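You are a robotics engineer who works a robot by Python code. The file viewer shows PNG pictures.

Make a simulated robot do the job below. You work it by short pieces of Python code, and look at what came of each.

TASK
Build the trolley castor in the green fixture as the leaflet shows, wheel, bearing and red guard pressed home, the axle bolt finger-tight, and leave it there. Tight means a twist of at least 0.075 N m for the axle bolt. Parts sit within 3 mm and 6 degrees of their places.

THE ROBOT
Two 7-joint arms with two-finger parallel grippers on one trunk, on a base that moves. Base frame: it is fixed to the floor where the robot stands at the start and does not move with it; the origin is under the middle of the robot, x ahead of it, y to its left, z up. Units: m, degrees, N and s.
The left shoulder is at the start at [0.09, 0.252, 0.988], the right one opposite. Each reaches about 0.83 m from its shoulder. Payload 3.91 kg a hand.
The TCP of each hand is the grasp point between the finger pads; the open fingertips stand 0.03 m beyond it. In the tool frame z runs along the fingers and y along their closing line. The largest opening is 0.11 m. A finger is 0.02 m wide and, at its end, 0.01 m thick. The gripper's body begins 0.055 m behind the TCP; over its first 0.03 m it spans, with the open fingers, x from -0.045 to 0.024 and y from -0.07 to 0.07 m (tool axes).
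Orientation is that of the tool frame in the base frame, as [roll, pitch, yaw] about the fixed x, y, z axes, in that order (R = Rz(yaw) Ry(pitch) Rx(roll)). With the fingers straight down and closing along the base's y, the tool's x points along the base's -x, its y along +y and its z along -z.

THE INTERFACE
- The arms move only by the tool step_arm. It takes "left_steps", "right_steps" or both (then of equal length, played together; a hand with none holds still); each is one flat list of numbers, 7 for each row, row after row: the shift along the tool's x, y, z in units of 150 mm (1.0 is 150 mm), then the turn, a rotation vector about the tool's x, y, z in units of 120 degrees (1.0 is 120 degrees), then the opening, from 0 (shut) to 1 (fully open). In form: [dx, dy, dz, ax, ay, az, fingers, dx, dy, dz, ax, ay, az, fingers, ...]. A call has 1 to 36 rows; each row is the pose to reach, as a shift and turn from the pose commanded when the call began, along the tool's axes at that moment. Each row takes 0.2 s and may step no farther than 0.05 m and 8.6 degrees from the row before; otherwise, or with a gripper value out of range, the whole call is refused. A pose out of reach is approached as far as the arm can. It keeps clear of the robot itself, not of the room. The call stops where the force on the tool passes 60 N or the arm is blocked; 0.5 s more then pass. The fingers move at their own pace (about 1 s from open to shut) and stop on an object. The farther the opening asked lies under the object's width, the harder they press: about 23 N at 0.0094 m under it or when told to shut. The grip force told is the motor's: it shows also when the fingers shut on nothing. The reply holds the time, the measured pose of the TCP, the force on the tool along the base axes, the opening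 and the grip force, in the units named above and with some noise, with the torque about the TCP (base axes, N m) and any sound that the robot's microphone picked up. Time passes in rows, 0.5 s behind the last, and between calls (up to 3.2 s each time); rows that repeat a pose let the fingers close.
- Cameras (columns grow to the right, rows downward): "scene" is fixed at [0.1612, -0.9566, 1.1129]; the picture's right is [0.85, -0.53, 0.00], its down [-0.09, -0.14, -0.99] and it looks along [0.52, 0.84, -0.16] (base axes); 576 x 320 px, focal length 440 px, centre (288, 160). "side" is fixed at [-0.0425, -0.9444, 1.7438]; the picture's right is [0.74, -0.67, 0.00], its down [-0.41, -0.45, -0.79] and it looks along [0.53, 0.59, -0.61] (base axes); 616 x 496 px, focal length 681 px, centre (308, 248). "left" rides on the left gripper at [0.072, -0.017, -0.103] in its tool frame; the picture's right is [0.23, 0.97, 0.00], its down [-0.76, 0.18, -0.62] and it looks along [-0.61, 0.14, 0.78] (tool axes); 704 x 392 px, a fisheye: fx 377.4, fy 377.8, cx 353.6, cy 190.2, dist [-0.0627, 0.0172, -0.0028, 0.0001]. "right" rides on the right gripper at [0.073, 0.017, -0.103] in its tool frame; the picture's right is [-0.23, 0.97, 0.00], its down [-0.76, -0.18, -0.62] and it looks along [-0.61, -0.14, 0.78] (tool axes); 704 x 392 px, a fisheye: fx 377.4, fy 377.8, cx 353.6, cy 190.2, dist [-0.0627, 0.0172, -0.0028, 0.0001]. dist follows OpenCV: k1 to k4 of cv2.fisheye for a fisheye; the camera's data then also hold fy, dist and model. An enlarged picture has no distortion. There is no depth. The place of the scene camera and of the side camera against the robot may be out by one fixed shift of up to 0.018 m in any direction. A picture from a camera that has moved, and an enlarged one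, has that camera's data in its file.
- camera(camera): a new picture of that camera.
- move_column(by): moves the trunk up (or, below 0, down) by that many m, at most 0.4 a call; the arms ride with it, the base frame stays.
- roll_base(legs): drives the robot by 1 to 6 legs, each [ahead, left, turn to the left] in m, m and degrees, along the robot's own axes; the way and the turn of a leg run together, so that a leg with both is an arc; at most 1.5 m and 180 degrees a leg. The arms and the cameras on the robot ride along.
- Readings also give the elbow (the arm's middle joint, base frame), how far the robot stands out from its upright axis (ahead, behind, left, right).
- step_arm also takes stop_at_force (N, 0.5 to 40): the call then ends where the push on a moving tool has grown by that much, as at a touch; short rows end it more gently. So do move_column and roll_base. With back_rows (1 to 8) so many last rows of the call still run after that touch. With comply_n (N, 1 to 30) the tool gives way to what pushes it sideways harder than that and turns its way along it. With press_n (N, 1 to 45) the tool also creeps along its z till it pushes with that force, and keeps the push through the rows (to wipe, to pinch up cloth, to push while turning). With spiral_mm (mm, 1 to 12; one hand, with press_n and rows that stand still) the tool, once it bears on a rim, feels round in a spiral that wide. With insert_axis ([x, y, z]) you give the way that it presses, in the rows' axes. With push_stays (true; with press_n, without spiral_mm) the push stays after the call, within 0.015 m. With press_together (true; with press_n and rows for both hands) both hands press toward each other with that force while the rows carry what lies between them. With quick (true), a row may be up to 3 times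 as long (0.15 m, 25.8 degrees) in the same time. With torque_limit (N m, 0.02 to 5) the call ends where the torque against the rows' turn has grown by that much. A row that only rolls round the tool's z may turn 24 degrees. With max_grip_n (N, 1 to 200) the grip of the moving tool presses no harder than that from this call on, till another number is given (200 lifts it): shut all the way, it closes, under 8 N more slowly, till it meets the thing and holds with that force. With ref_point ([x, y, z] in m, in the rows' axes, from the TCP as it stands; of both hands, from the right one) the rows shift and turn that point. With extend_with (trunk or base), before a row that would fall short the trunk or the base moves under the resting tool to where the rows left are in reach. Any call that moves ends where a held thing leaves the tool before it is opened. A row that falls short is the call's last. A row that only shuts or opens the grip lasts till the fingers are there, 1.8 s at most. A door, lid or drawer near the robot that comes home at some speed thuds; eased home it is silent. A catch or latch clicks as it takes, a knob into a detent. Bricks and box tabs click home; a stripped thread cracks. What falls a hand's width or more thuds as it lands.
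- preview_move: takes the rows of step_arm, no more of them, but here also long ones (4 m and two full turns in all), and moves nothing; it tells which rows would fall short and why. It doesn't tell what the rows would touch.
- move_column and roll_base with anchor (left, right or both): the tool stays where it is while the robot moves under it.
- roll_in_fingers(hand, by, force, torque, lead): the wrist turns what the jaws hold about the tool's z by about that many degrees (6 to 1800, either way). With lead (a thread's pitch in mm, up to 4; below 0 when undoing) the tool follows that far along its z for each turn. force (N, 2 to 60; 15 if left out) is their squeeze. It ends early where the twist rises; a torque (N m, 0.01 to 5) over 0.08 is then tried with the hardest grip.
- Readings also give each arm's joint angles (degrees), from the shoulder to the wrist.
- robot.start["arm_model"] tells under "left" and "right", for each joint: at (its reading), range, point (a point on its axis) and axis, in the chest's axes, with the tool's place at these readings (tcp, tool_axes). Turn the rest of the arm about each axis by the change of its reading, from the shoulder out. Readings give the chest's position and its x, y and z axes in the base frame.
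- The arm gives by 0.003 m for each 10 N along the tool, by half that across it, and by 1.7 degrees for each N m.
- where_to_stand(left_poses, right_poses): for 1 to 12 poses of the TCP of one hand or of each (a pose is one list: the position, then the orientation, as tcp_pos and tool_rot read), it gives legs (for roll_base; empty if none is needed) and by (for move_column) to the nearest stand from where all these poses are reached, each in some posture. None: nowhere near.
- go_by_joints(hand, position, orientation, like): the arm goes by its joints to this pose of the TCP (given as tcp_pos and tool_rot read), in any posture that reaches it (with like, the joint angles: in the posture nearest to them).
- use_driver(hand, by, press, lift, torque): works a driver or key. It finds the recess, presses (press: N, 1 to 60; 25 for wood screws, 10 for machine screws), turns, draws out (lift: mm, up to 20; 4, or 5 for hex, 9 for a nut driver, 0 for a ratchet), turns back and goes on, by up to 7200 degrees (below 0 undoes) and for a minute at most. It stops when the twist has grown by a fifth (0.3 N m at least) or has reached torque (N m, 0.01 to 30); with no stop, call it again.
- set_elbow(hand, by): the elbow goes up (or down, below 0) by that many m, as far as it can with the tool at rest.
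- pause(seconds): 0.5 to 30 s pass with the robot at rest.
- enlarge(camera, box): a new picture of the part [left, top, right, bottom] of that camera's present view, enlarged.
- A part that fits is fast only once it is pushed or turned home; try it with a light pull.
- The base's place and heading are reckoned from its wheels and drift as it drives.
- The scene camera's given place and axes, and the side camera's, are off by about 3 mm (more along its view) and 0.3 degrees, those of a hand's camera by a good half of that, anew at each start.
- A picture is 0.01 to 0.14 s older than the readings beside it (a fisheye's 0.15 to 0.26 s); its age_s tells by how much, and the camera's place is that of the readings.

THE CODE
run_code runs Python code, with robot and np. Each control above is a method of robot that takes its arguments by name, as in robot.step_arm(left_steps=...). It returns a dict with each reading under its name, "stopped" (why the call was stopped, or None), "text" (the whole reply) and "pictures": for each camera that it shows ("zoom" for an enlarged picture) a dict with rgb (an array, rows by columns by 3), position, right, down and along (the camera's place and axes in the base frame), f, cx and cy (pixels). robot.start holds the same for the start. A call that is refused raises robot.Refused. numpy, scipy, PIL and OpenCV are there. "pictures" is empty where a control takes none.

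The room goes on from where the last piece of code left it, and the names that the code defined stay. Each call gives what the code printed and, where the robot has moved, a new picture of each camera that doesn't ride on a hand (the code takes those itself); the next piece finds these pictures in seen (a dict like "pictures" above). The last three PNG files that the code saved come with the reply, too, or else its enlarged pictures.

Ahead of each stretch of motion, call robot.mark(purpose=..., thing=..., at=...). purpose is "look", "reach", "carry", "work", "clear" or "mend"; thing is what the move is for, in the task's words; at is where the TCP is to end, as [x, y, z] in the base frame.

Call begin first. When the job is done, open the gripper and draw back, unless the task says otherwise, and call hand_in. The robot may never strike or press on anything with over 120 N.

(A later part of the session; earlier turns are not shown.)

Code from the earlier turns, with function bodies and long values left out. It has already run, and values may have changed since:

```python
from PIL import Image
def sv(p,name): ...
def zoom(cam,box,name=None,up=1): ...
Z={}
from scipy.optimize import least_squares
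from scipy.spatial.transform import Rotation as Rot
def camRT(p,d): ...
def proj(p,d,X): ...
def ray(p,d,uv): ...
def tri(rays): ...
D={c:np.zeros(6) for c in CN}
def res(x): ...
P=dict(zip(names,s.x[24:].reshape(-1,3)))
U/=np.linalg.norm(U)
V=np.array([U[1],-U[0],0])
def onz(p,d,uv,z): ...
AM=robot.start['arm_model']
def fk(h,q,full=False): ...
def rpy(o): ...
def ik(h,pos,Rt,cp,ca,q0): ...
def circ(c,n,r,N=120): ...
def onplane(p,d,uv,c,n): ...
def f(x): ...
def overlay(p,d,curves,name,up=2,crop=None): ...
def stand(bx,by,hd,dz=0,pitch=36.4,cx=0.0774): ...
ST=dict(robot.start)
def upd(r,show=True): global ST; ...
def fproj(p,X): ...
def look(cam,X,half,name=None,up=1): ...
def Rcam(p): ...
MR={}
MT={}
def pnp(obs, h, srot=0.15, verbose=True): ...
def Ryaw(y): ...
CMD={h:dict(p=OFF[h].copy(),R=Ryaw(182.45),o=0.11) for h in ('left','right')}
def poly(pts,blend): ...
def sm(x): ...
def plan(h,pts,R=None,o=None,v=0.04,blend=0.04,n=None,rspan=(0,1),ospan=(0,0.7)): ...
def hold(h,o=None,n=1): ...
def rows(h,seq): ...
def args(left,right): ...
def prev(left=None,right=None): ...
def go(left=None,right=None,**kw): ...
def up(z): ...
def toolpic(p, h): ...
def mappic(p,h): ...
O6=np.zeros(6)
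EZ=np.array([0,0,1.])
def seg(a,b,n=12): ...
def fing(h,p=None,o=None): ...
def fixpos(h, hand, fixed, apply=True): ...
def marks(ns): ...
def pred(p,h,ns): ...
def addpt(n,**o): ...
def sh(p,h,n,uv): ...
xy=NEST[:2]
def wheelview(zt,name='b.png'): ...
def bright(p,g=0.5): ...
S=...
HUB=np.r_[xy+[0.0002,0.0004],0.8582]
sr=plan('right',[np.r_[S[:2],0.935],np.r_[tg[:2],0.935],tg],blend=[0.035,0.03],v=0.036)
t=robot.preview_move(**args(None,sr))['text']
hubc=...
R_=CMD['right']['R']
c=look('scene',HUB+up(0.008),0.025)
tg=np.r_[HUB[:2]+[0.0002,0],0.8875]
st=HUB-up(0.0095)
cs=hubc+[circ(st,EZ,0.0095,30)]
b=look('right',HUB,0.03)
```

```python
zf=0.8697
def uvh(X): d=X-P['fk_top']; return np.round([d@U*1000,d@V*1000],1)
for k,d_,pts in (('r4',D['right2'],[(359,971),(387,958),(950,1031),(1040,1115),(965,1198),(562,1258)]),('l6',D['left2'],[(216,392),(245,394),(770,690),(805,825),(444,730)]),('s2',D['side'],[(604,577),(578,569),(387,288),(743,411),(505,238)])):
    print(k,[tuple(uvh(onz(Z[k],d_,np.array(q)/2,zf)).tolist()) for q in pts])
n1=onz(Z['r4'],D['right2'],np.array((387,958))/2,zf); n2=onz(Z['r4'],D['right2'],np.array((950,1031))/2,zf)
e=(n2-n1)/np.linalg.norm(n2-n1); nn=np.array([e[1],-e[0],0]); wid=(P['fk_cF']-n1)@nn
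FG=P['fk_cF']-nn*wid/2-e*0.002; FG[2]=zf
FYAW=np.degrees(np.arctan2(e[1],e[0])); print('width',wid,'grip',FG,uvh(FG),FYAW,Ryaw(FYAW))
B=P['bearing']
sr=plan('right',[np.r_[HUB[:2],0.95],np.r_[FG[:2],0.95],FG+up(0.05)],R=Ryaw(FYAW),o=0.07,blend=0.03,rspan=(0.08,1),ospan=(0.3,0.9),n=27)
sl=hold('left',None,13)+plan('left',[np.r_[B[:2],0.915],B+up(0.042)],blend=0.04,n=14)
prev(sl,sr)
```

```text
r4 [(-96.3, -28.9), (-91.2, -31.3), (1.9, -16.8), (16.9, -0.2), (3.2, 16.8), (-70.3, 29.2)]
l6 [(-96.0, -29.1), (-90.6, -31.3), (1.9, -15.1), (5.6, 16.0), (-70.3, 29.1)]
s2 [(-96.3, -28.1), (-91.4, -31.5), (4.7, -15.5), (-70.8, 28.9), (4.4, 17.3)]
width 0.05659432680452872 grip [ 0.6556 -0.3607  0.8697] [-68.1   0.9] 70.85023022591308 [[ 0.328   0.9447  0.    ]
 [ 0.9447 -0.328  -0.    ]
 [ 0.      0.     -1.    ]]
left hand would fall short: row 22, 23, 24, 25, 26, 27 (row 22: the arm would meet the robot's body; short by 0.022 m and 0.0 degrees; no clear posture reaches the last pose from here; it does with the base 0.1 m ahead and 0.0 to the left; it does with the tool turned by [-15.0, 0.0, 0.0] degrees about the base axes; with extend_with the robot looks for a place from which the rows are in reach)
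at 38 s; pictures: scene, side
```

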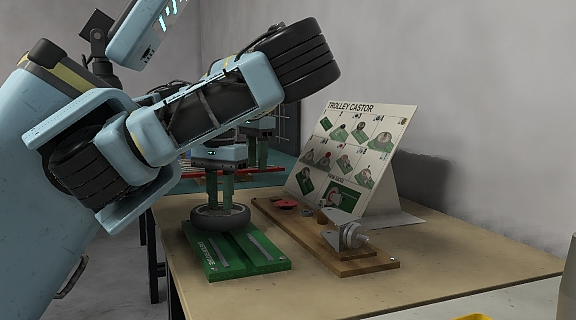

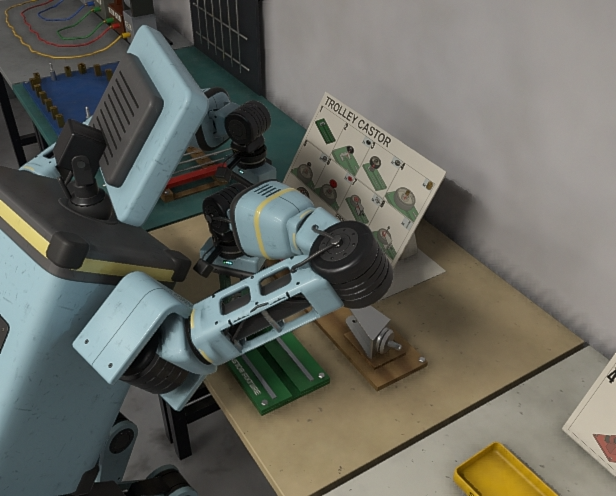

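```python
print('right to bearing')
for yw in (180,210):
    s1=plan('right',[np.r_[HUB[:2],0.93],np.r_[B[:2],0.93],B+up(0.026)],R=Ryaw(yw),o=0.046,blend=0.03); prev(None,s1)
print('left to bearing'); prev(plan('left',[np.r_[B[:2],0.915],B+up(0.026)]))
print('left to red'); prev(plan('left',[np.r_[P['red'][:2],0.915],P['red']+up(0.024)]))
print('right to fork'); prev(None,sr)
```

```text
right to bearing
right hand would fall short: row 9 (row 9: joint 2 at its end (1 is at the shoulder); short by 0.021 m and 2.0 degrees; another posture of the arm reaches the last pose; with extend_with the robot looks for a place from which the rows are in reach)
right hand would fall short: row 9 (row 9: joint 2 at its end (1 is at the shoulder); short by 0.018 m and 0.0 degrees; another posture of the arm reaches the last pose; with extend_with the robot looks for a place from which the rows are in reach)
left to bearing
left hand would fall short: row 5, 6, 7, 8, 9 (row 5: the arm would meet the robot's body; short by 0.009 m and 0.0 degrees; no clear posture reaches the last pose from here; it does with the base 0.1 m ahead and 0.0 to the left; it does with the tool turned by [-15.0, 0.0, 0.0] degrees about the base axes; with extend_with the robot looks for a place from which the rows are in reach)
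left to red
every row is in reach
right to fork
every row is in reach
at 38 s; pictures: scene, side
```

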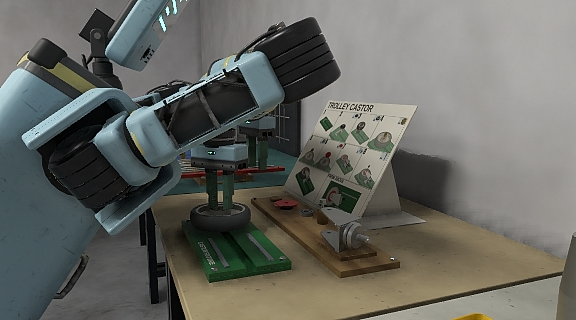

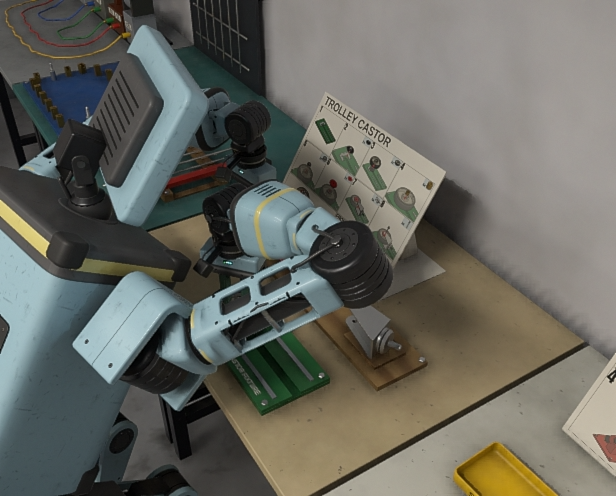

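```python
import copy
AM0=copy.deepcopy(AM)
AM['right']['range'][1][1]=143; AM['right']['range'][3][1]=141; AM['left']['range'][1][0]=-9
f2=HUB+U*(-0.155); f3=HUB+U*(-0.068)
T={'right':dict(bearing=([0.717,-0.141,0.846],180),bearup=([0.717,-0.141,0.92],180),red=([0.708,-0.067,0.85],180),redup=([0.708,-0.067,0.92],180),nest=([0.508,-0.132,0.875],180),nestup=([0.508,-0.132,0.98],180),fork=([0.655,-0.36,0.89],71),fork2=([f2[0],f2[1],0.888],71),fork3=([f3[0],f3[1],0.888],71),bolt=([0.712,-0.211,0.97],180)),
'left':dict(red=([0.708,-0.067,0.85],180),nest=([0.508,-0.132,0.89],180))}
for st in [(0.13,0.12,2.5),(0.11,0.10,10),(0.12,0.11,6),(0.13,0.03,2.5)]:
    cp,ca=stand(*st); print(st)
    for h in T:
        for n,(p,yw) in T[h].items():
            q,e_,m,el=ik(h,np.array(p),Ryaw(yw),cp,ca,np.array(ST[h+'_joint angles']))
            print('  ',h,n,np.round(q),round(e_,1),round(m),np.round(el,2))
```

```text
(0.13, 0.12, 2.5)
   right bearing [ -29.  135.   63.   93.  -73.   80. -135.] 0.0 8 [ 0.48 -0.33  1.08]
   right bearup [ -23.  136.   66.   89.  -69.   89. -137.] 0.0 7 [ 0.47 -0.33  1.11]
   right red [ -34.  142.   70.   94.  -75.   82. -125.] 0.0 1 [ 0.51 -0.3   1.07]
   right redup [ -27.  143.   72.   91.  -69.   89. -127.] 0.0 0 [ 0.5  -0.29  1.11]
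   right nest [  -4.  117.   52.  138.  -70.   80. -111.] 0.0 3 [ 0.37 -0.41  1.11]
   right nestup [  15.  123.   49.  129.  -52.   87. -119.] 0.0 12 [ 0.34 -0.39  1.17]
   right fork [  7. 118.  23.  92. -66.  80. -56.] 0.0 25 [ 0.35 -0.41  1.12]
   right fork2 [ 65. 113. -21. 134. -69.  82. -36.] 0.0 7 [ 0.21 -0.44  1.11]
   right fork3 [ 30. 114.  17. 138. -67.  79. -18.] 0.0 3 [ 0.29 -0.43  1.13]
   right bolt [ -14.  131.   60.   84.  -66.   94. -148.] 0.0 12 [ 0.44 -0.35  1.13]
   left red [133.  -9. -90.  65.  95. -83.  71.] 87.7 0 [0.54 0.31 1.02]
   left nest [144.  -9. -90.  91. 106. -76.  98.] 111.2 0 [0.52 0.31 1.09]
(0.11, 0.1, 10)
   right bearing [ -23.  128.   55.   96.  -72.   79. -134.] 0.0 15 [ 0.49 -0.34  1.09]
   right bearup [ -16.  129.   57.   92.  -67.   87. -136.] 0.0 14 [ 0.48 -0.34  1.11]
   right red [ -29.  135.   64.   97.  -74.   81. -124.] 0.0 8 [ 0.52 -0.3   1.08]
   right redup [ -22.  136.   66.   94.  -68.   88. -126.] 0.0 7 [ 0.51 -0.3   1.11]
   right nest [  12.  114.   36.  141.  -69.   79. -109.] 0.0 0 [ 0.38 -0.41  1.12]
   right nestup [  24.  119.   41.  131.  -52.   89. -115.] 0.0 10 [ 0.36 -0.4   1.16]
   right fork [ 25. 114.   4.  95. -67.  81. -55.] 0.0 29 [ 0.35 -0.42  1.12]
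   right fork2 [ 85. 116. -40. 137. -70.  86. -33.] 0.0 4 [ 0.22 -0.45  1.09]
   right fork3 [ 49. 111.  -1. 140. -67.  81. -15.] 0.0 1 [ 0.3  -0.44  1.11]
   right bolt [  -6.  125.   51.   88.  -65.   93. -146.] 0.0 18 [ 0.44 -0.36  1.13]
   left red [132.  -9. -90.  68.  95. -78.  67.] 129.8 0 [0.49 0.34 1.02]
   left nest [145.  -9. -90.  93. 107. -73.  92.] 137.3 0 [0.48 0.34 1.09]
(0.12, 0.11, 6)
   right bearing [ -26.  132.   59.   94.  -72.   79. -135.] 0.0 11 [ 0.48 -0.34  1.09]
   right bearup [ -21.  133.   63.   91.  -68.   88. -136.] 0.0 10 [ 0.48 -0.33  1.11]
   right red [ -32.  139.   68.   95.  -74.   81. -124.] 0.0 4 [ 0.51 -0.3   1.08]
   right redup [ -25.  140.   70.   92.  -69.   88. -127.] 0.0 3 [ 0.5  -0.3   1.11]
   right nest [  -1.  114.   50.  139.  -71.   81. -109.] 0.0 2 [ 0.38 -0.41  1.1 ]
   right nestup [  19.  121.   45.  130.  -52.   88. -117.] 0.0 11 [ 0.35 -0.39  1.16]
   right fork [ 11. 112.  22.  93. -70.  84. -54.] 0.0 31 [ 0.35 -0.42  1.1 ]
   right fork2 [ 78. 112. -32. 135. -70.  86. -33.] 0.0 6 [ 0.22 -0.45  1.09]
   right fork3 [ 36. 110.  12. 139. -68.  82. -15.] 0.0 2 [ 0.3  -0.44  1.11]
   right bolt [  -9.  129.   53.   86.  -64.   92. -147.] 0.0 14 [ 0.44 -0.35  1.14]
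   left red [132.  -9. -90.  66.  95. -81.  69.] 106.9 0 [0.52 0.32 1.02]
   left nest [144.  -9. -90.  92. 106. -74.  95.] 122.7 0 [0.5  0.32 1.09]
(0.13, 0.03, 2.5)
   right bearing [ -47.  143.   89.   91.  -85.   92. -123.] 0.2 0 [ 0.52 -0.38  1.02]
   right bearup [ -39.  143.   90.   89.  -79.   98. -124.] 7.5 0 [ 0.52 -0.38  1.06]
   right red [ -47.  143.   90.  100.  -85.   88. -115.] 47.6 0 [ 0.52 -0.38  1.02]
   right redup [ -39.  143.   90.   98.  -78.   92. -116.] 53.6 0 [ 0.52 -0.38  1.06]
   right nest [-17. 134.  67. 136. -69.  76. -95.] 0.0 5 [ 0.45 -0.43  1.13]
   right nestup [  -5.  135.   73.  127.  -52.   86. -103.] 0.0 8 [ 0.42 -0.43  1.17]
   right fork [  3. 124.  29. 101. -64.  76. -43.] 0.0 19 [ 0.38 -0.48  1.14]
   right fork2 [ 33. 114.  15. 141. -66.  79. -16.] 1.0 0 [ 0.28 -0.52  1.13]
   right fork3 [  7. 126.  43. 140. -64.  72.  -1.] 0.0 1 [ 0.37 -0.47  1.16]
   right bolt [ -20.  139.   69.   86.  -65.   94. -136.] 0.0 4 [ 0.47 -0.4   1.13]
   left red [133.  -9. -90.  58.  96. -90.  65.] 20.3 0 [0.54 0.22 1.02]
   left nest [145.  -9. -90.  92. 108. -83.  98.] 35.0 0 [0.52 0.22 1.09]
at 38 s; pictures: none, as the robot has not moved
```

```python
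tg=np.array([0.64,-0.137,0.93])
sr=plan('right',[np.r_[HUB[:2],0.93],tg],R=Ryaw(180),o=0.046,blend=0.03,rspan=(0.15,1),ospan=(0.35,0.9))
t=robot.preview_move(**args(None,sr))['text']; print(len(sr),t)
if t.startswith('every row'):
    robot.mark(purpose='reach',thing='bearing',at=list(map(float,tg)))
    r=go(None,sr)
    r=upd(robot.roll_base(legs=[[-0.041,0.115,4.5]],anchor='right'))
    pr=robot.camera(camera='right')['pictures']['right']; pl=robot.camera(camera='left')['pictures']['left']
    Image.fromarray(np.vstack([pr['rgb'],pl['rgb']])).save('c.png')
```

```text
8 every row is in reach
t: 40.4
right_tcp_pos: [0.6402, -0.1378, 0.9293]
right_tool_rot: [179.7, 0.1, 180.0]
right_wrist_force: [0.1, -0.7, -0.4]
right_moment: [0.04, -0.02, 0.0]
right_opening: 0.0457
right_finger_force: 0.0
right_joint angles: [-18.5, 144.9, 69.8, 109.1, -62.7, 82.4, -110.5]
right_elbow: [0.509, -0.4175, 1.1443]
right joints allow a turn about the tool's z of: [280.0, -60.0]
chest position: [0.2317, -0.0083, 1.0001]
right cmd-reading mm [-0.2  0.8  0.7]
t: 43.6
left_tcp_pos: [0.6232, 0.181, 0.93]
left_tool_rot: [-179.9, 0.1, -175.2]
left_wrist_force: [0.2, -0.6, 0.1]
left_moment: [0.0, -0.03, 0.02]
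left_opening: 0.0466
left_finger_force: 0.0
left_joint angles: [138.9, 13.8, -83.9, 86.5, 101.8, -99.5, 72.2]
left_elbow: [0.4819, 0.4512, 1.0629]
right_tcp_pos: [0.6397, -0.1381, 0.9292]
right_tool_rot: [179.9, 0.3, -179.7]
right_wrist_force: [-1.4, 0.3, 0.5]
right_moment: [-0.01, 0.03, 0.0]
right_opening: 0.0457
right_finger_force: 0.1
right_joint angles: [-16.9, 125.2, 65.4, 106.4, -68.9, 90.3, -126.0]
right_elbow: [0.4335, -0.3715, 1.1066]
trunk travel left (down, up): [-0.246, 0.268]
robot x, y, heading: [0.106, 0.0987, 7.1]
stands out: [0.567, 0.322, 0.367, 0.585]
chest position: [0.1808, 0.1089, 0.9997]
chest axes: [[0.7989, 0.098, -0.5934], [-0.1216, 0.9926, 0.0002], [0.589, 0.072, 0.8049]]
at 44 s; pictures: scene, side, c.png
```

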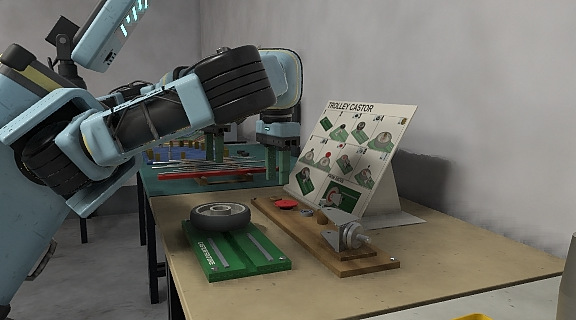

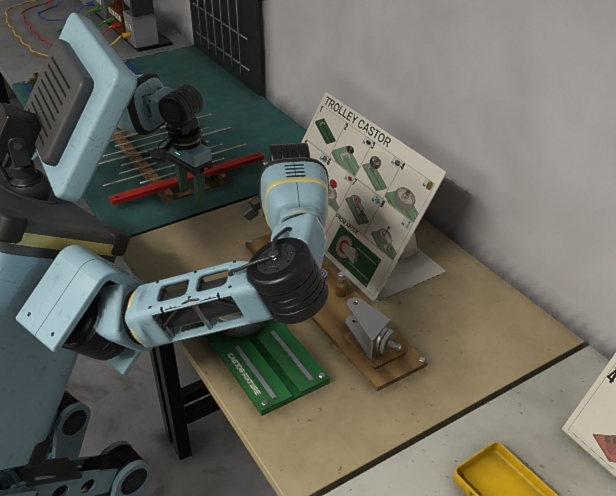

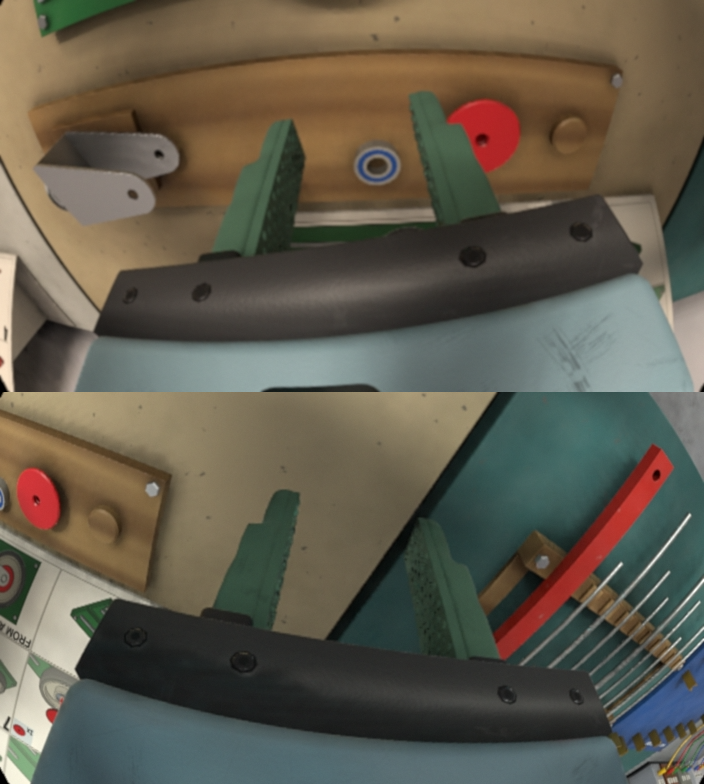

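```python
CMD['left']=dict(p=np.array(ST['left_tcp_pos'])+[0.002,0,0],R=Ryaw(184.7),o=0.046)
BD=['W1','W2','W3','bb1','pad1','pad2','fk_top','fk_low','fk_cF','fk_cN','bearing','red','B_FR','F_FR']
b1=zoom('right',[20,10,240,230]); b2=zoom('right',[350,0,640,230])
overlay(mappic(b1,'right'),O6,[marks(BD)],'a.png'); overlay(mappic(b2,'right'),O6,[marks(BD)],'b.png'); pred(b1,'right',BD); pred(b2,'right',BD)
```

```text
{'W1': (296, 751), 'pad1': (499, 847), 'pad2': (964, 823), 'fk_top': (988, 1112), 'fk_low': (1102, 977), 'fk_cF': (726, 1231), 'fk_cN': (380, 1006), 'B_FR': (260, 296), 'F_FR': (296, 384)}
{'W2': (1147, 588), 'W3': (885, 1090), 'bb1': (1099, 643), 'bearing': (81, 1017), 'red': (435, 925)}
at 44 s; pictures: a.png, b.png
```

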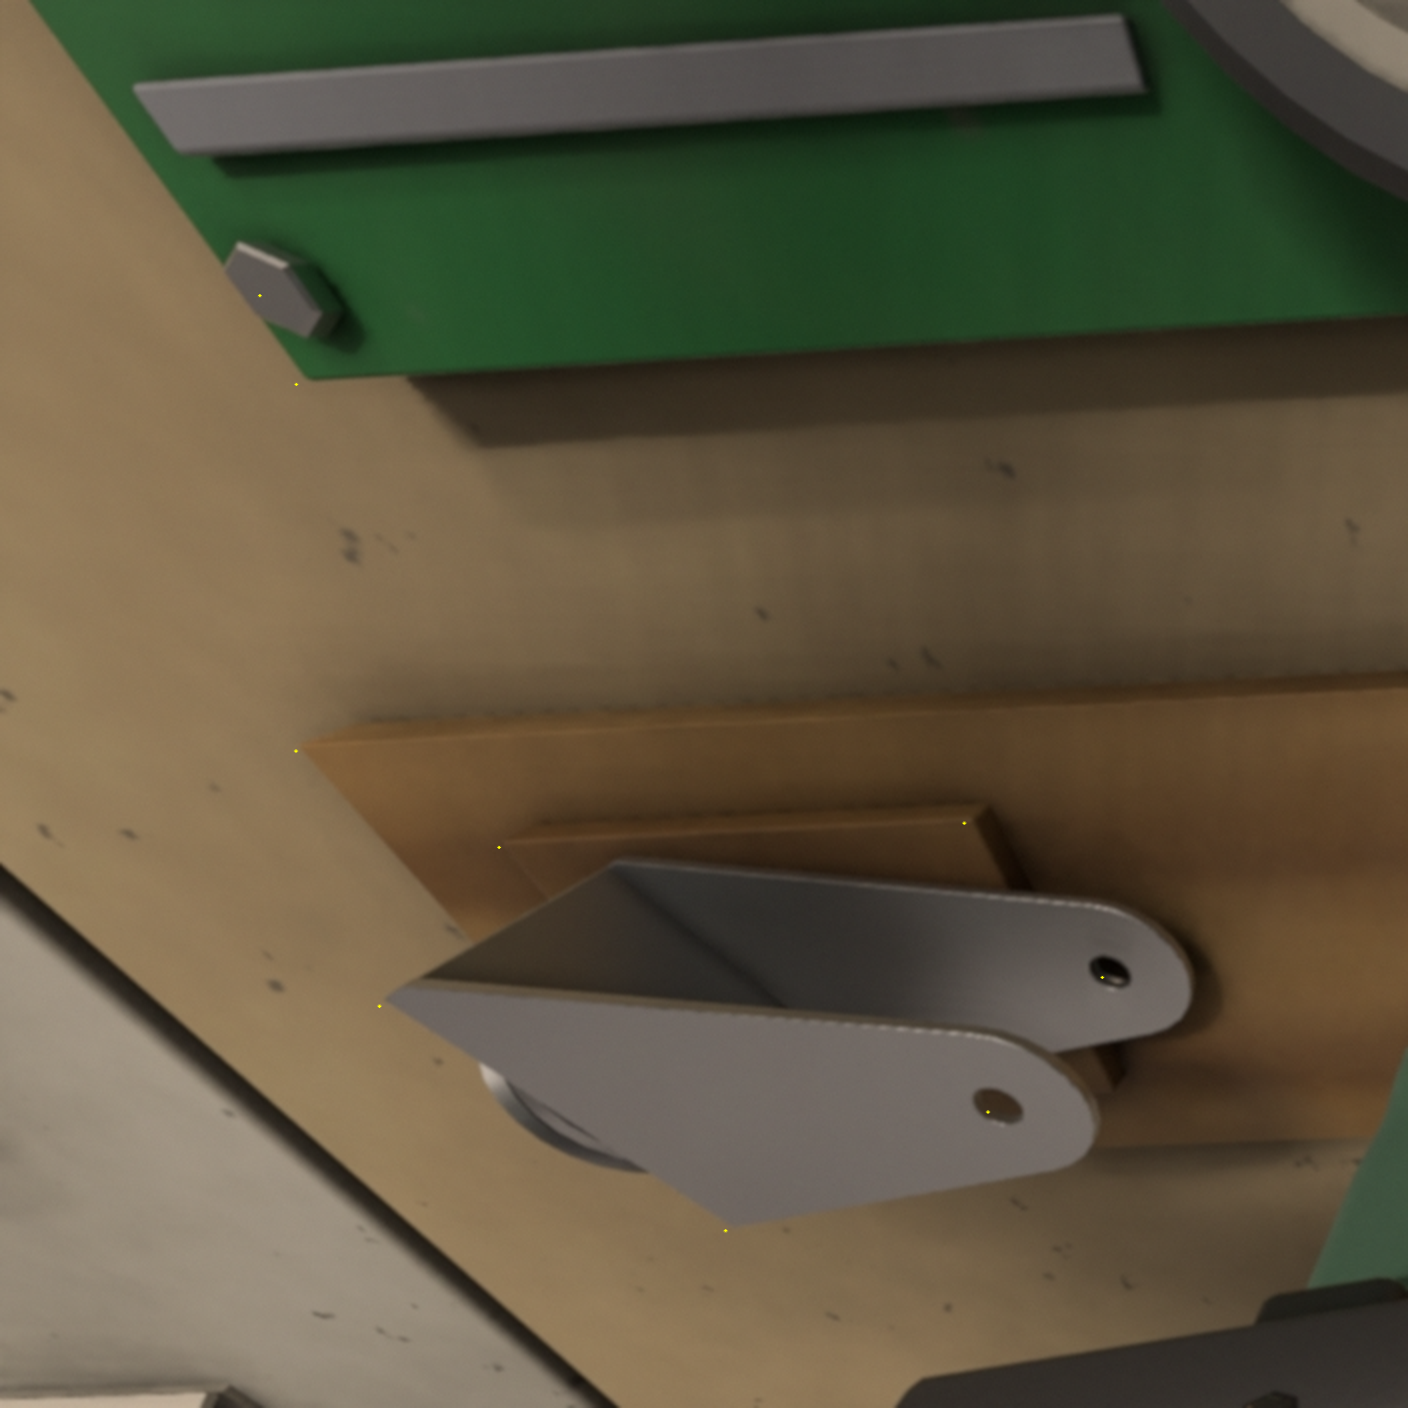

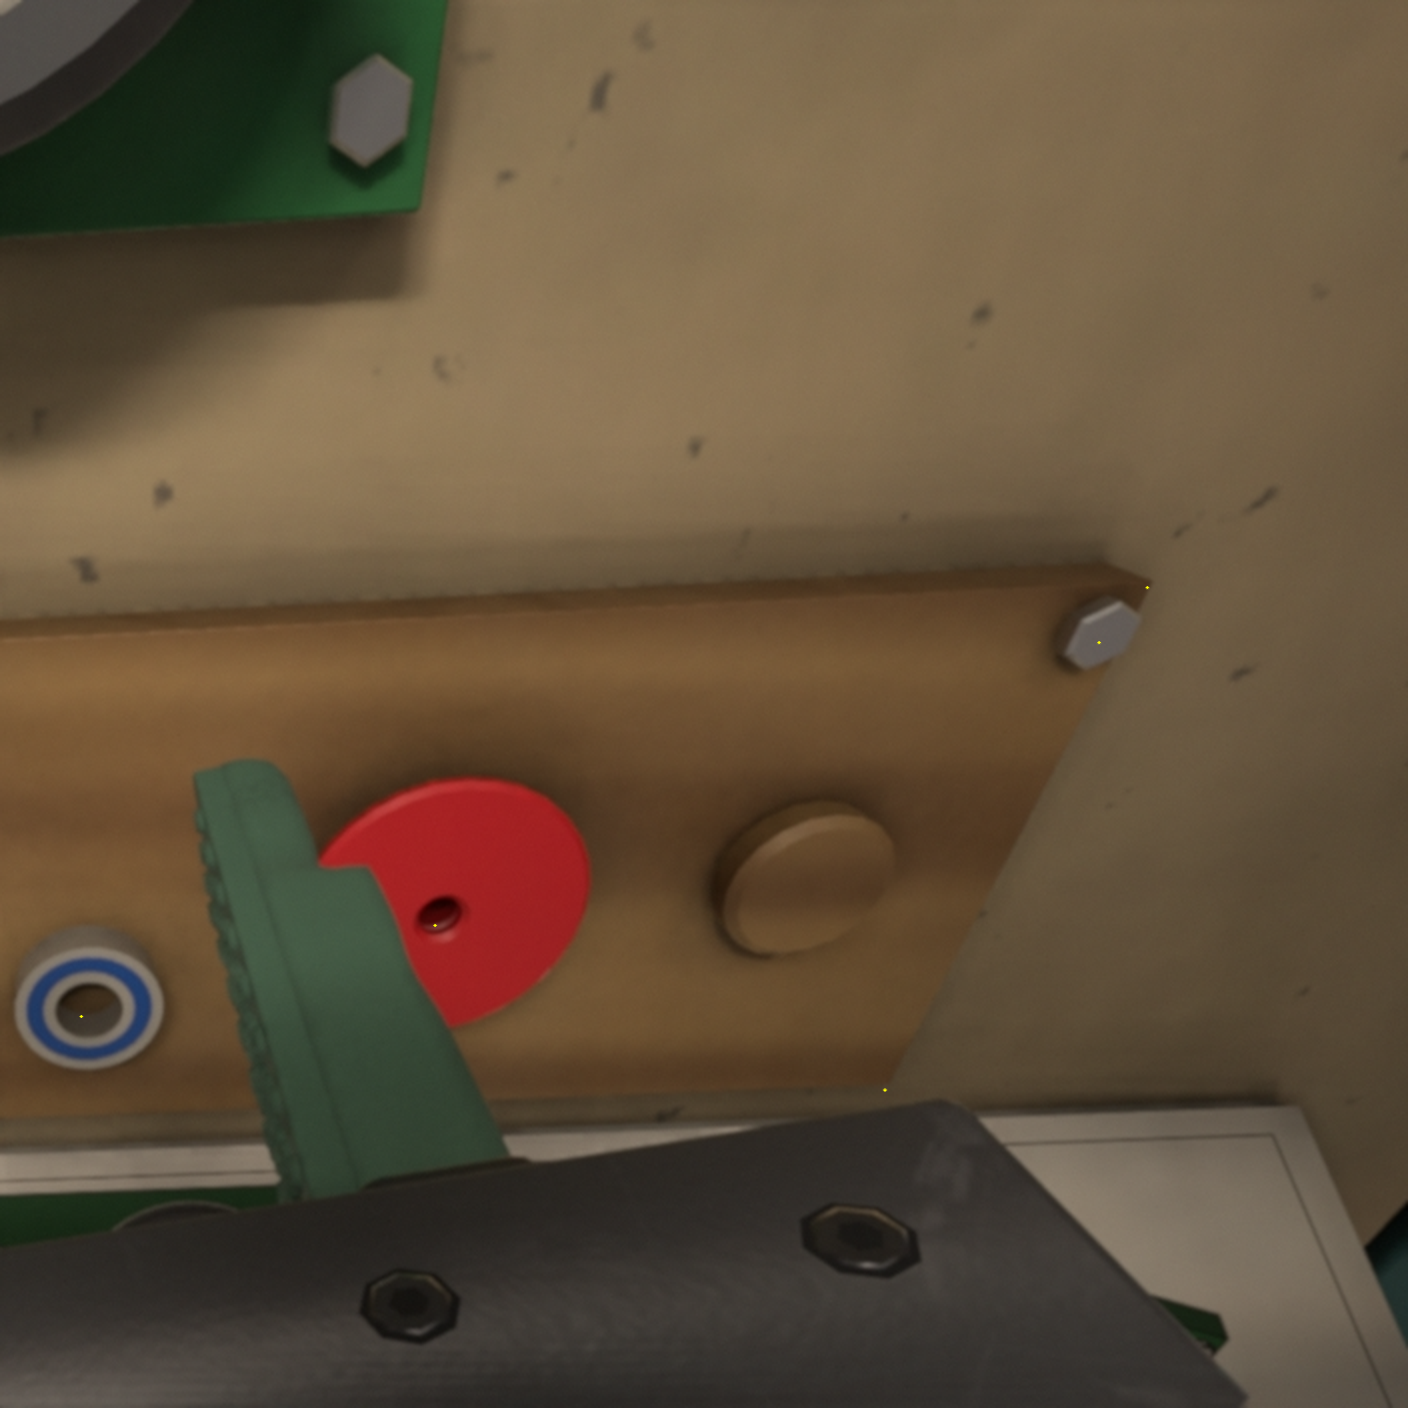

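```python
def fixpose(h,obs,srot=0.3):
    c=CMD[h]
    def f(x):
        R=Rot.from_rotvec(x[3:]).as_matrix()@c['R']; out=[]
        for p,X,uv in obs:
            q=dict(p); q['position']=c['p']+x[:3]+R@MT[h]; q['right'],q['down'],q['along']=(R@MR[h]).T
            out+=list((proj(q,O6,P[X] if isinstance(X,str) else X)[0]*2-uv)/2)
        return np.r_[out,x[3:]/np.radians(srot)]
    s=least_squares(f,np.zeros(6),x_scale=1e-3); print('dp mm',(s.x[:3]*1000).round(1),'drot',np.degrees(s.x[3:]).round(2),'maxres',np.abs(s.fun[:-3]).max().round(1)*2); return s.x
x=fixpose('right',[(b1,'B_FR',(274,291)),(b1,'F_FR',(308,379)),(b1,'W1',(302,746)),(b1,'pad2',(972,818)),(b1,'fk_top',(998,1106)),(b1,'fk_low',(1110,972)),(b1,'fk_cF',(733,1225)),(b1,'fk_cN',(386,1000)),(b1,'R4',(1146,91)),(b2,'bb1',(1102,636)),(b2,'W2',(1152,581)),(b2,'bearing',(89,1008)),(b2,'red',(441,918)),(b2,'B_FL',(371,111)),(b2,'F_FL',(419,211))])
CMD['right']['p']=CMD['right']['p']+x[:3]
tg=B+up(0.042)
sr=plan('right',[np.r_[B[:2],0.92],tg],blend=0.04,v=0.03)
prev(None,plan('right',[np.r_[B[:2],0.92],B+up(0.025)],blend=0.04,v=0.03))
robot.mark(purpose='reach',thing='bearing',at=list(map(float,tg)))
r=go(None,sr)
cs=[circ(B,EZ,0.016,40),circ(B-up(0.0095),EZ,0.016,40),circ(B,EZ,0.0075,20)]
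b=look('right',B,0.04); overlay(mappic(b,'right'),O6,cs,'a.png'); pred(b,'right',['bearing'])
c=look('scene',B+up(0.008),0.03); overlay(c,D['scene'],fing('right')+cs,'b.png');
```

```text
dp mm [ 0.6 -1.8  1.3] drot [0.14 0.11 0.  ] maxres 2.8
every row is in reach
t: 45.4
right_tcp_pos: [0.7165, -0.1388, 0.861]
right_tool_rot: [179.9, 0.3, -179.6]
right_wrist_force: [0.5, 0.2, 0.2]
right_moment: [-0.01, 0.04, 0.01]
right_opening: 0.0457
right_finger_force: 0.1
right_joint angles: [-27.9, 132.6, 63.0, 90.7, -73.0, 82.4, -135.2]
right_elbow: [0.4804, -0.3348, 1.0839]
right joints allow a turn about the tool's z of: [310.0, -30.0]
chest position: [0.1807, 0.1092, 0.9999]
right cmd-reading mm [ 0.8 -1.8  2.5]
{'bearing': (724, 744)}
at 45 s; pictures: scene, side, a.png, b.png
```

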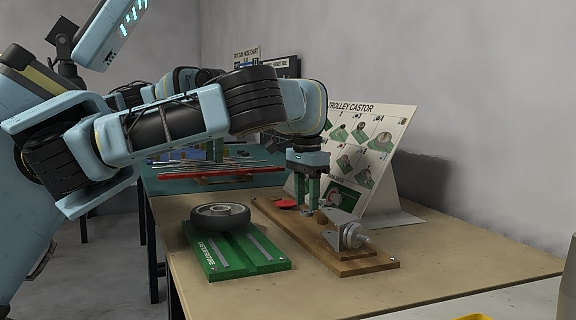

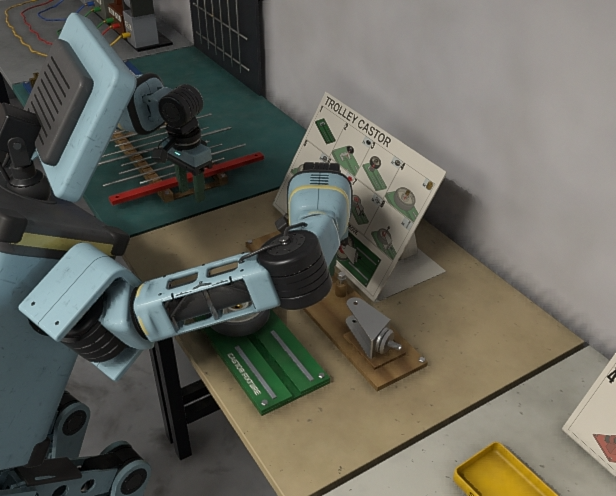

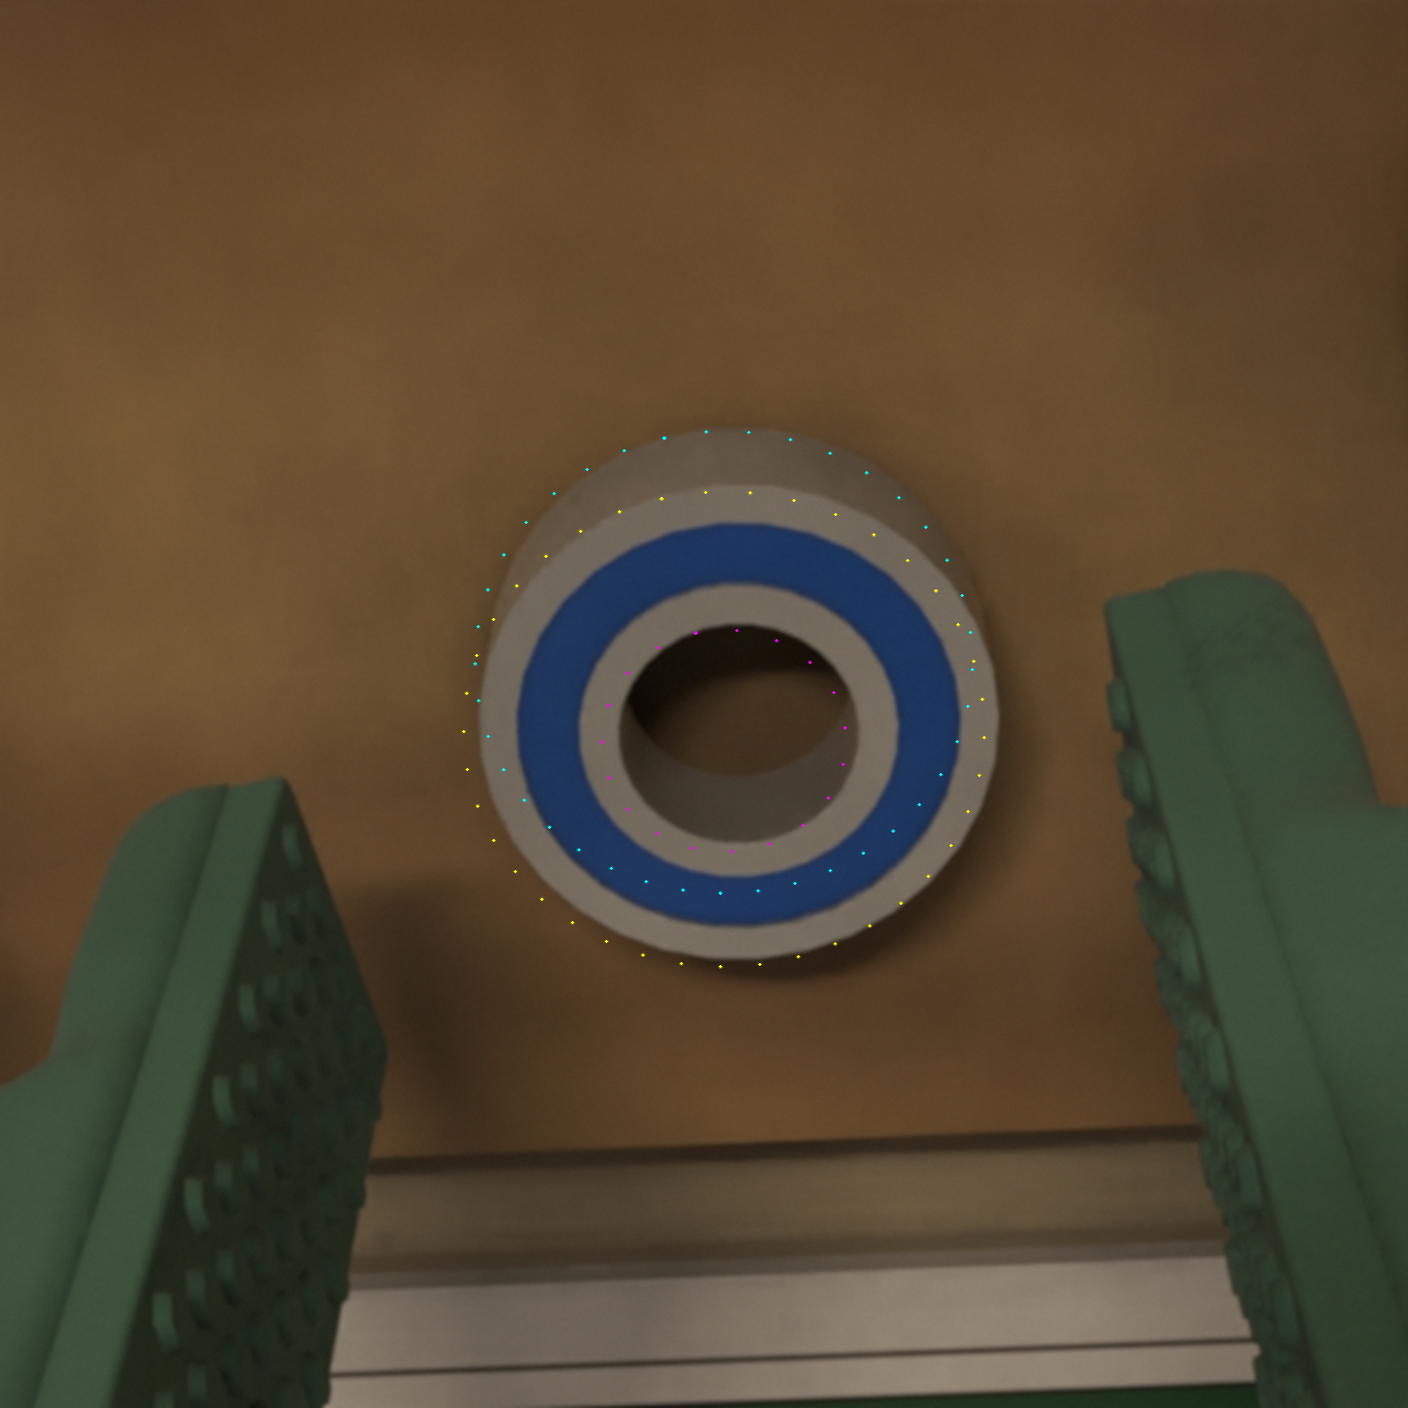

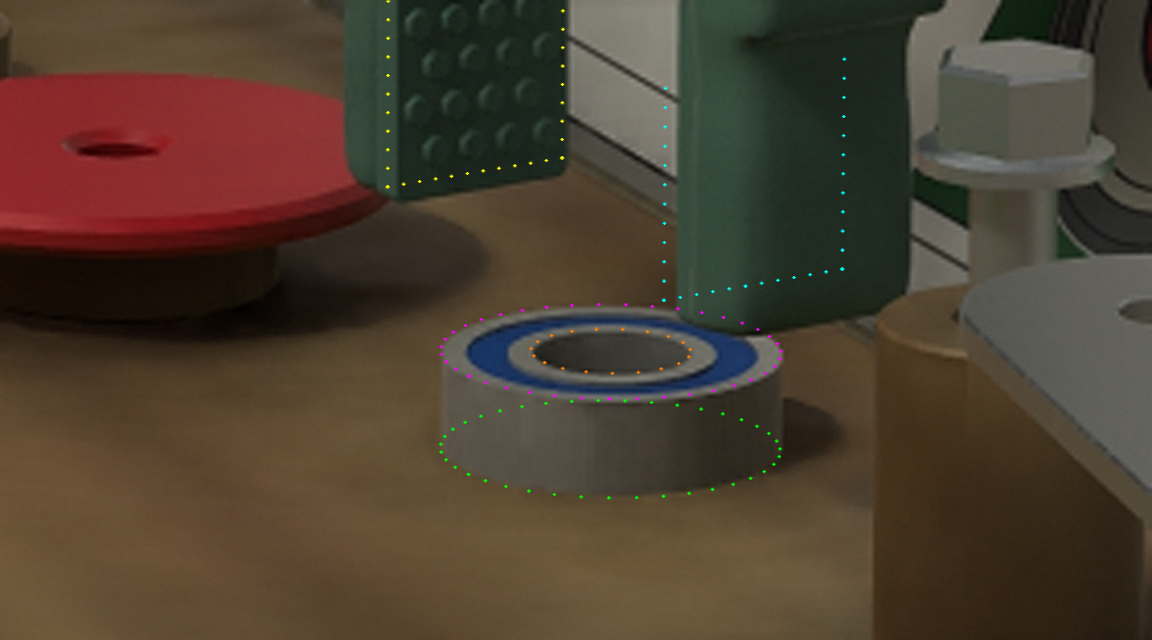

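```python
fixpos('right',[(b,B,(15,-7))],[(c,(10,15))])
tg=B+up(0.03-0.004)
robot.mark(purpose='reach',thing='bearing',at=list(map(float,tg)))
sr=plan('right',[tg],v=0.009); sr+=[(tg,sr[-1][1],0.0)]
r=go(None,sr)
b=look('right',B,0.04); overlay(mappic(b,'right'),O6,cs,'a.png',2,[200,300,1250,1100])
c=look('scene',B+up(0.002),0.03); overlay(c,D['scene'],fing('right')+cs,'b.png');
```

```text
right actual-believed mm [ 0.7 -1.1 -1.2] res [-0.4  1.9  2.7 -1.3]
t: 47.1
right_tcp_pos: [0.7153, -0.1392, 0.8472]
right_tool_rot: [179.9, 0.4, -179.7]
right_wrist_force: [0.0, 0.1, -0.7]
right_moment: [-0.01, 0.03, 0.01]
right_opening: 0.0305
right_finger_force: 22.5
right_joint angles: [-28.9, 132.6, 62.1, 91.5, -73.7, 80.5, -134.5]
right_elbow: [0.4781, -0.337, 1.0769]
right joints allow a turn about the tool's z of: [310.0, -40.0]
chest position: [0.1807, 0.1092, 0.9999]
right cmd-reading mm [ 2.  -1.4  0.3]
at 47 s; pictures: scene, side, a.png, b.png
```

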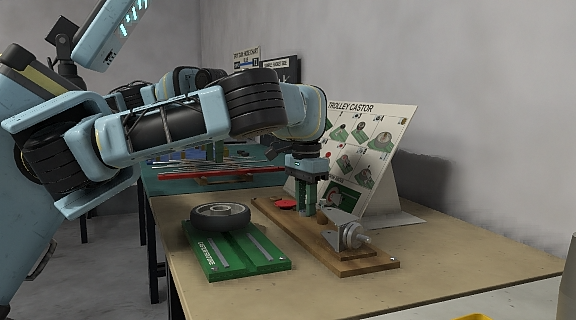

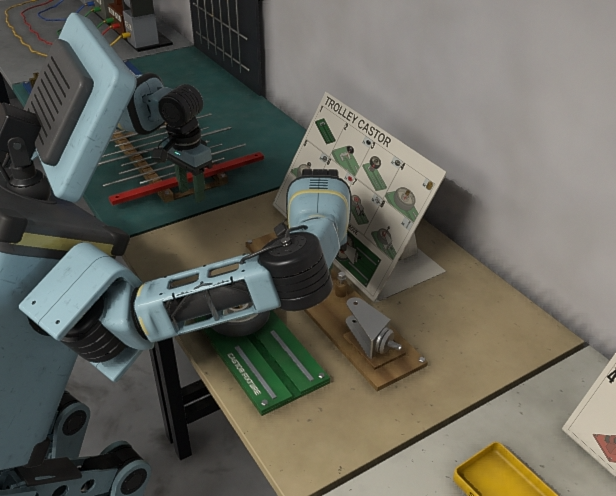

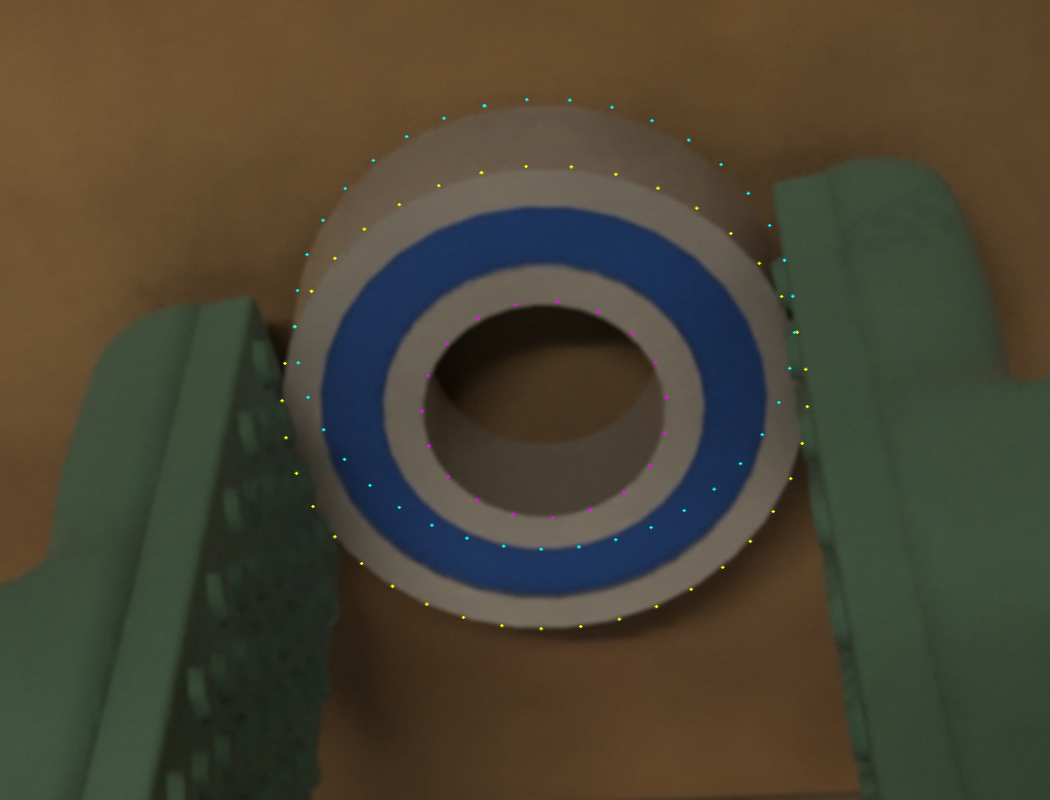

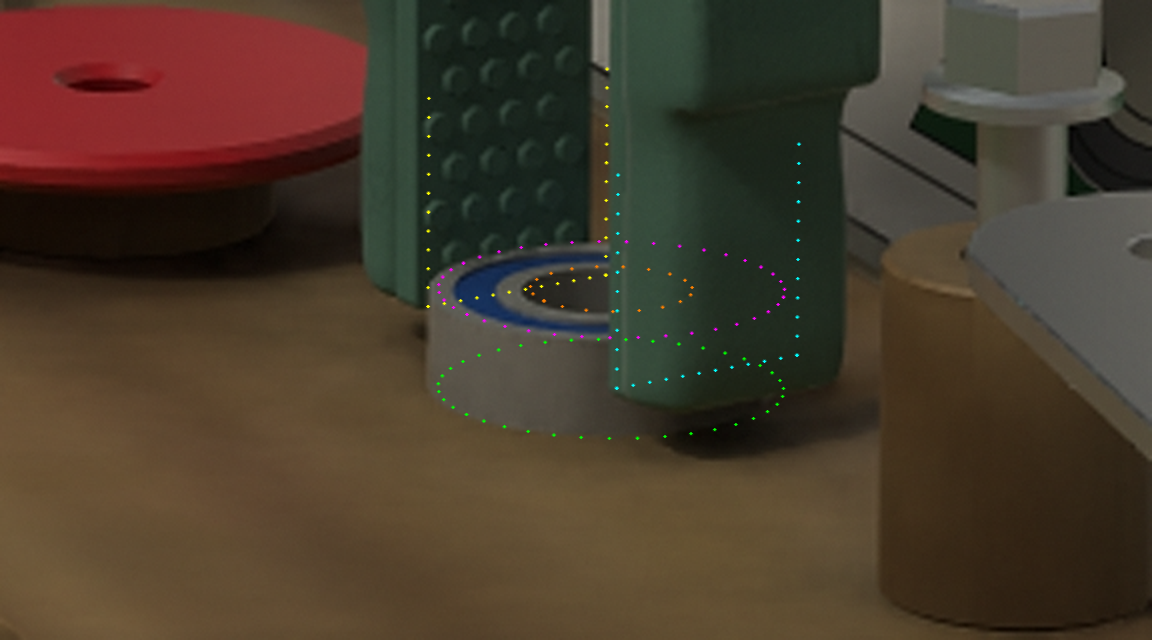

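```python
CMD['right']['p']=CMD['right']['p']+[-0.0005,0.0006,0]
tg=np.r_[HUB[:2],0.8975]
sr=plan('right',[np.r_[B[:2],0.925],np.r_[tg[:2],0.925],tg],blend=[0.05,0.025],v=0.034)
t=robot.preview_move(**args(None,sr))['text']; print(len(sr),t)
if t.startswith('every row'):
    robot.mark(purpose='carry',thing='bearing',at=list(map(float,tg)))
    r=go(None,sr)
    def bview():
        global b,c
        bt=CMD['right']['p']-up(0.026)
        cs=hubc+[circ(bt,EZ,0.0159,40),circ(bt-up(0.0095),EZ,0.0159,40)]
        b=look('right',HUB+up(0.003),0.04); overlay(mappic(b,'right'),O6,cs,'a.png')
        c=look('scene',HUB+up(0.006),0.025); overlay(c,D['scene'],cs+fing('right'),'b.png')
    bview()
```

```text
13 every row is in reach
t: 49.9
right_tcp_pos: [0.5066, -0.1302, 0.8957]
right_tool_rot: [179.9, 0.3, -179.6]
right_wrist_force: [0.3, 0.2, -0.8]
right_moment: [0.01, -0.01, -0.03]
right_opening: 0.0305
right_finger_force: 22.9
right_joint angles: [-11.3, 113.5, 64.7, 136.1, -69.1, 88.4, -107.7]
right_elbow: [0.3885, -0.4156, 1.0835]
right joints allow a turn about the tool's z of: [300.0, -60.0]
chest position: [0.1808, 0.1092, 0.9996]
right cmd-reading mm [ 1.3 -1.5  1.8]
at 50 s; pictures: scene, side, a.png, b.png
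```

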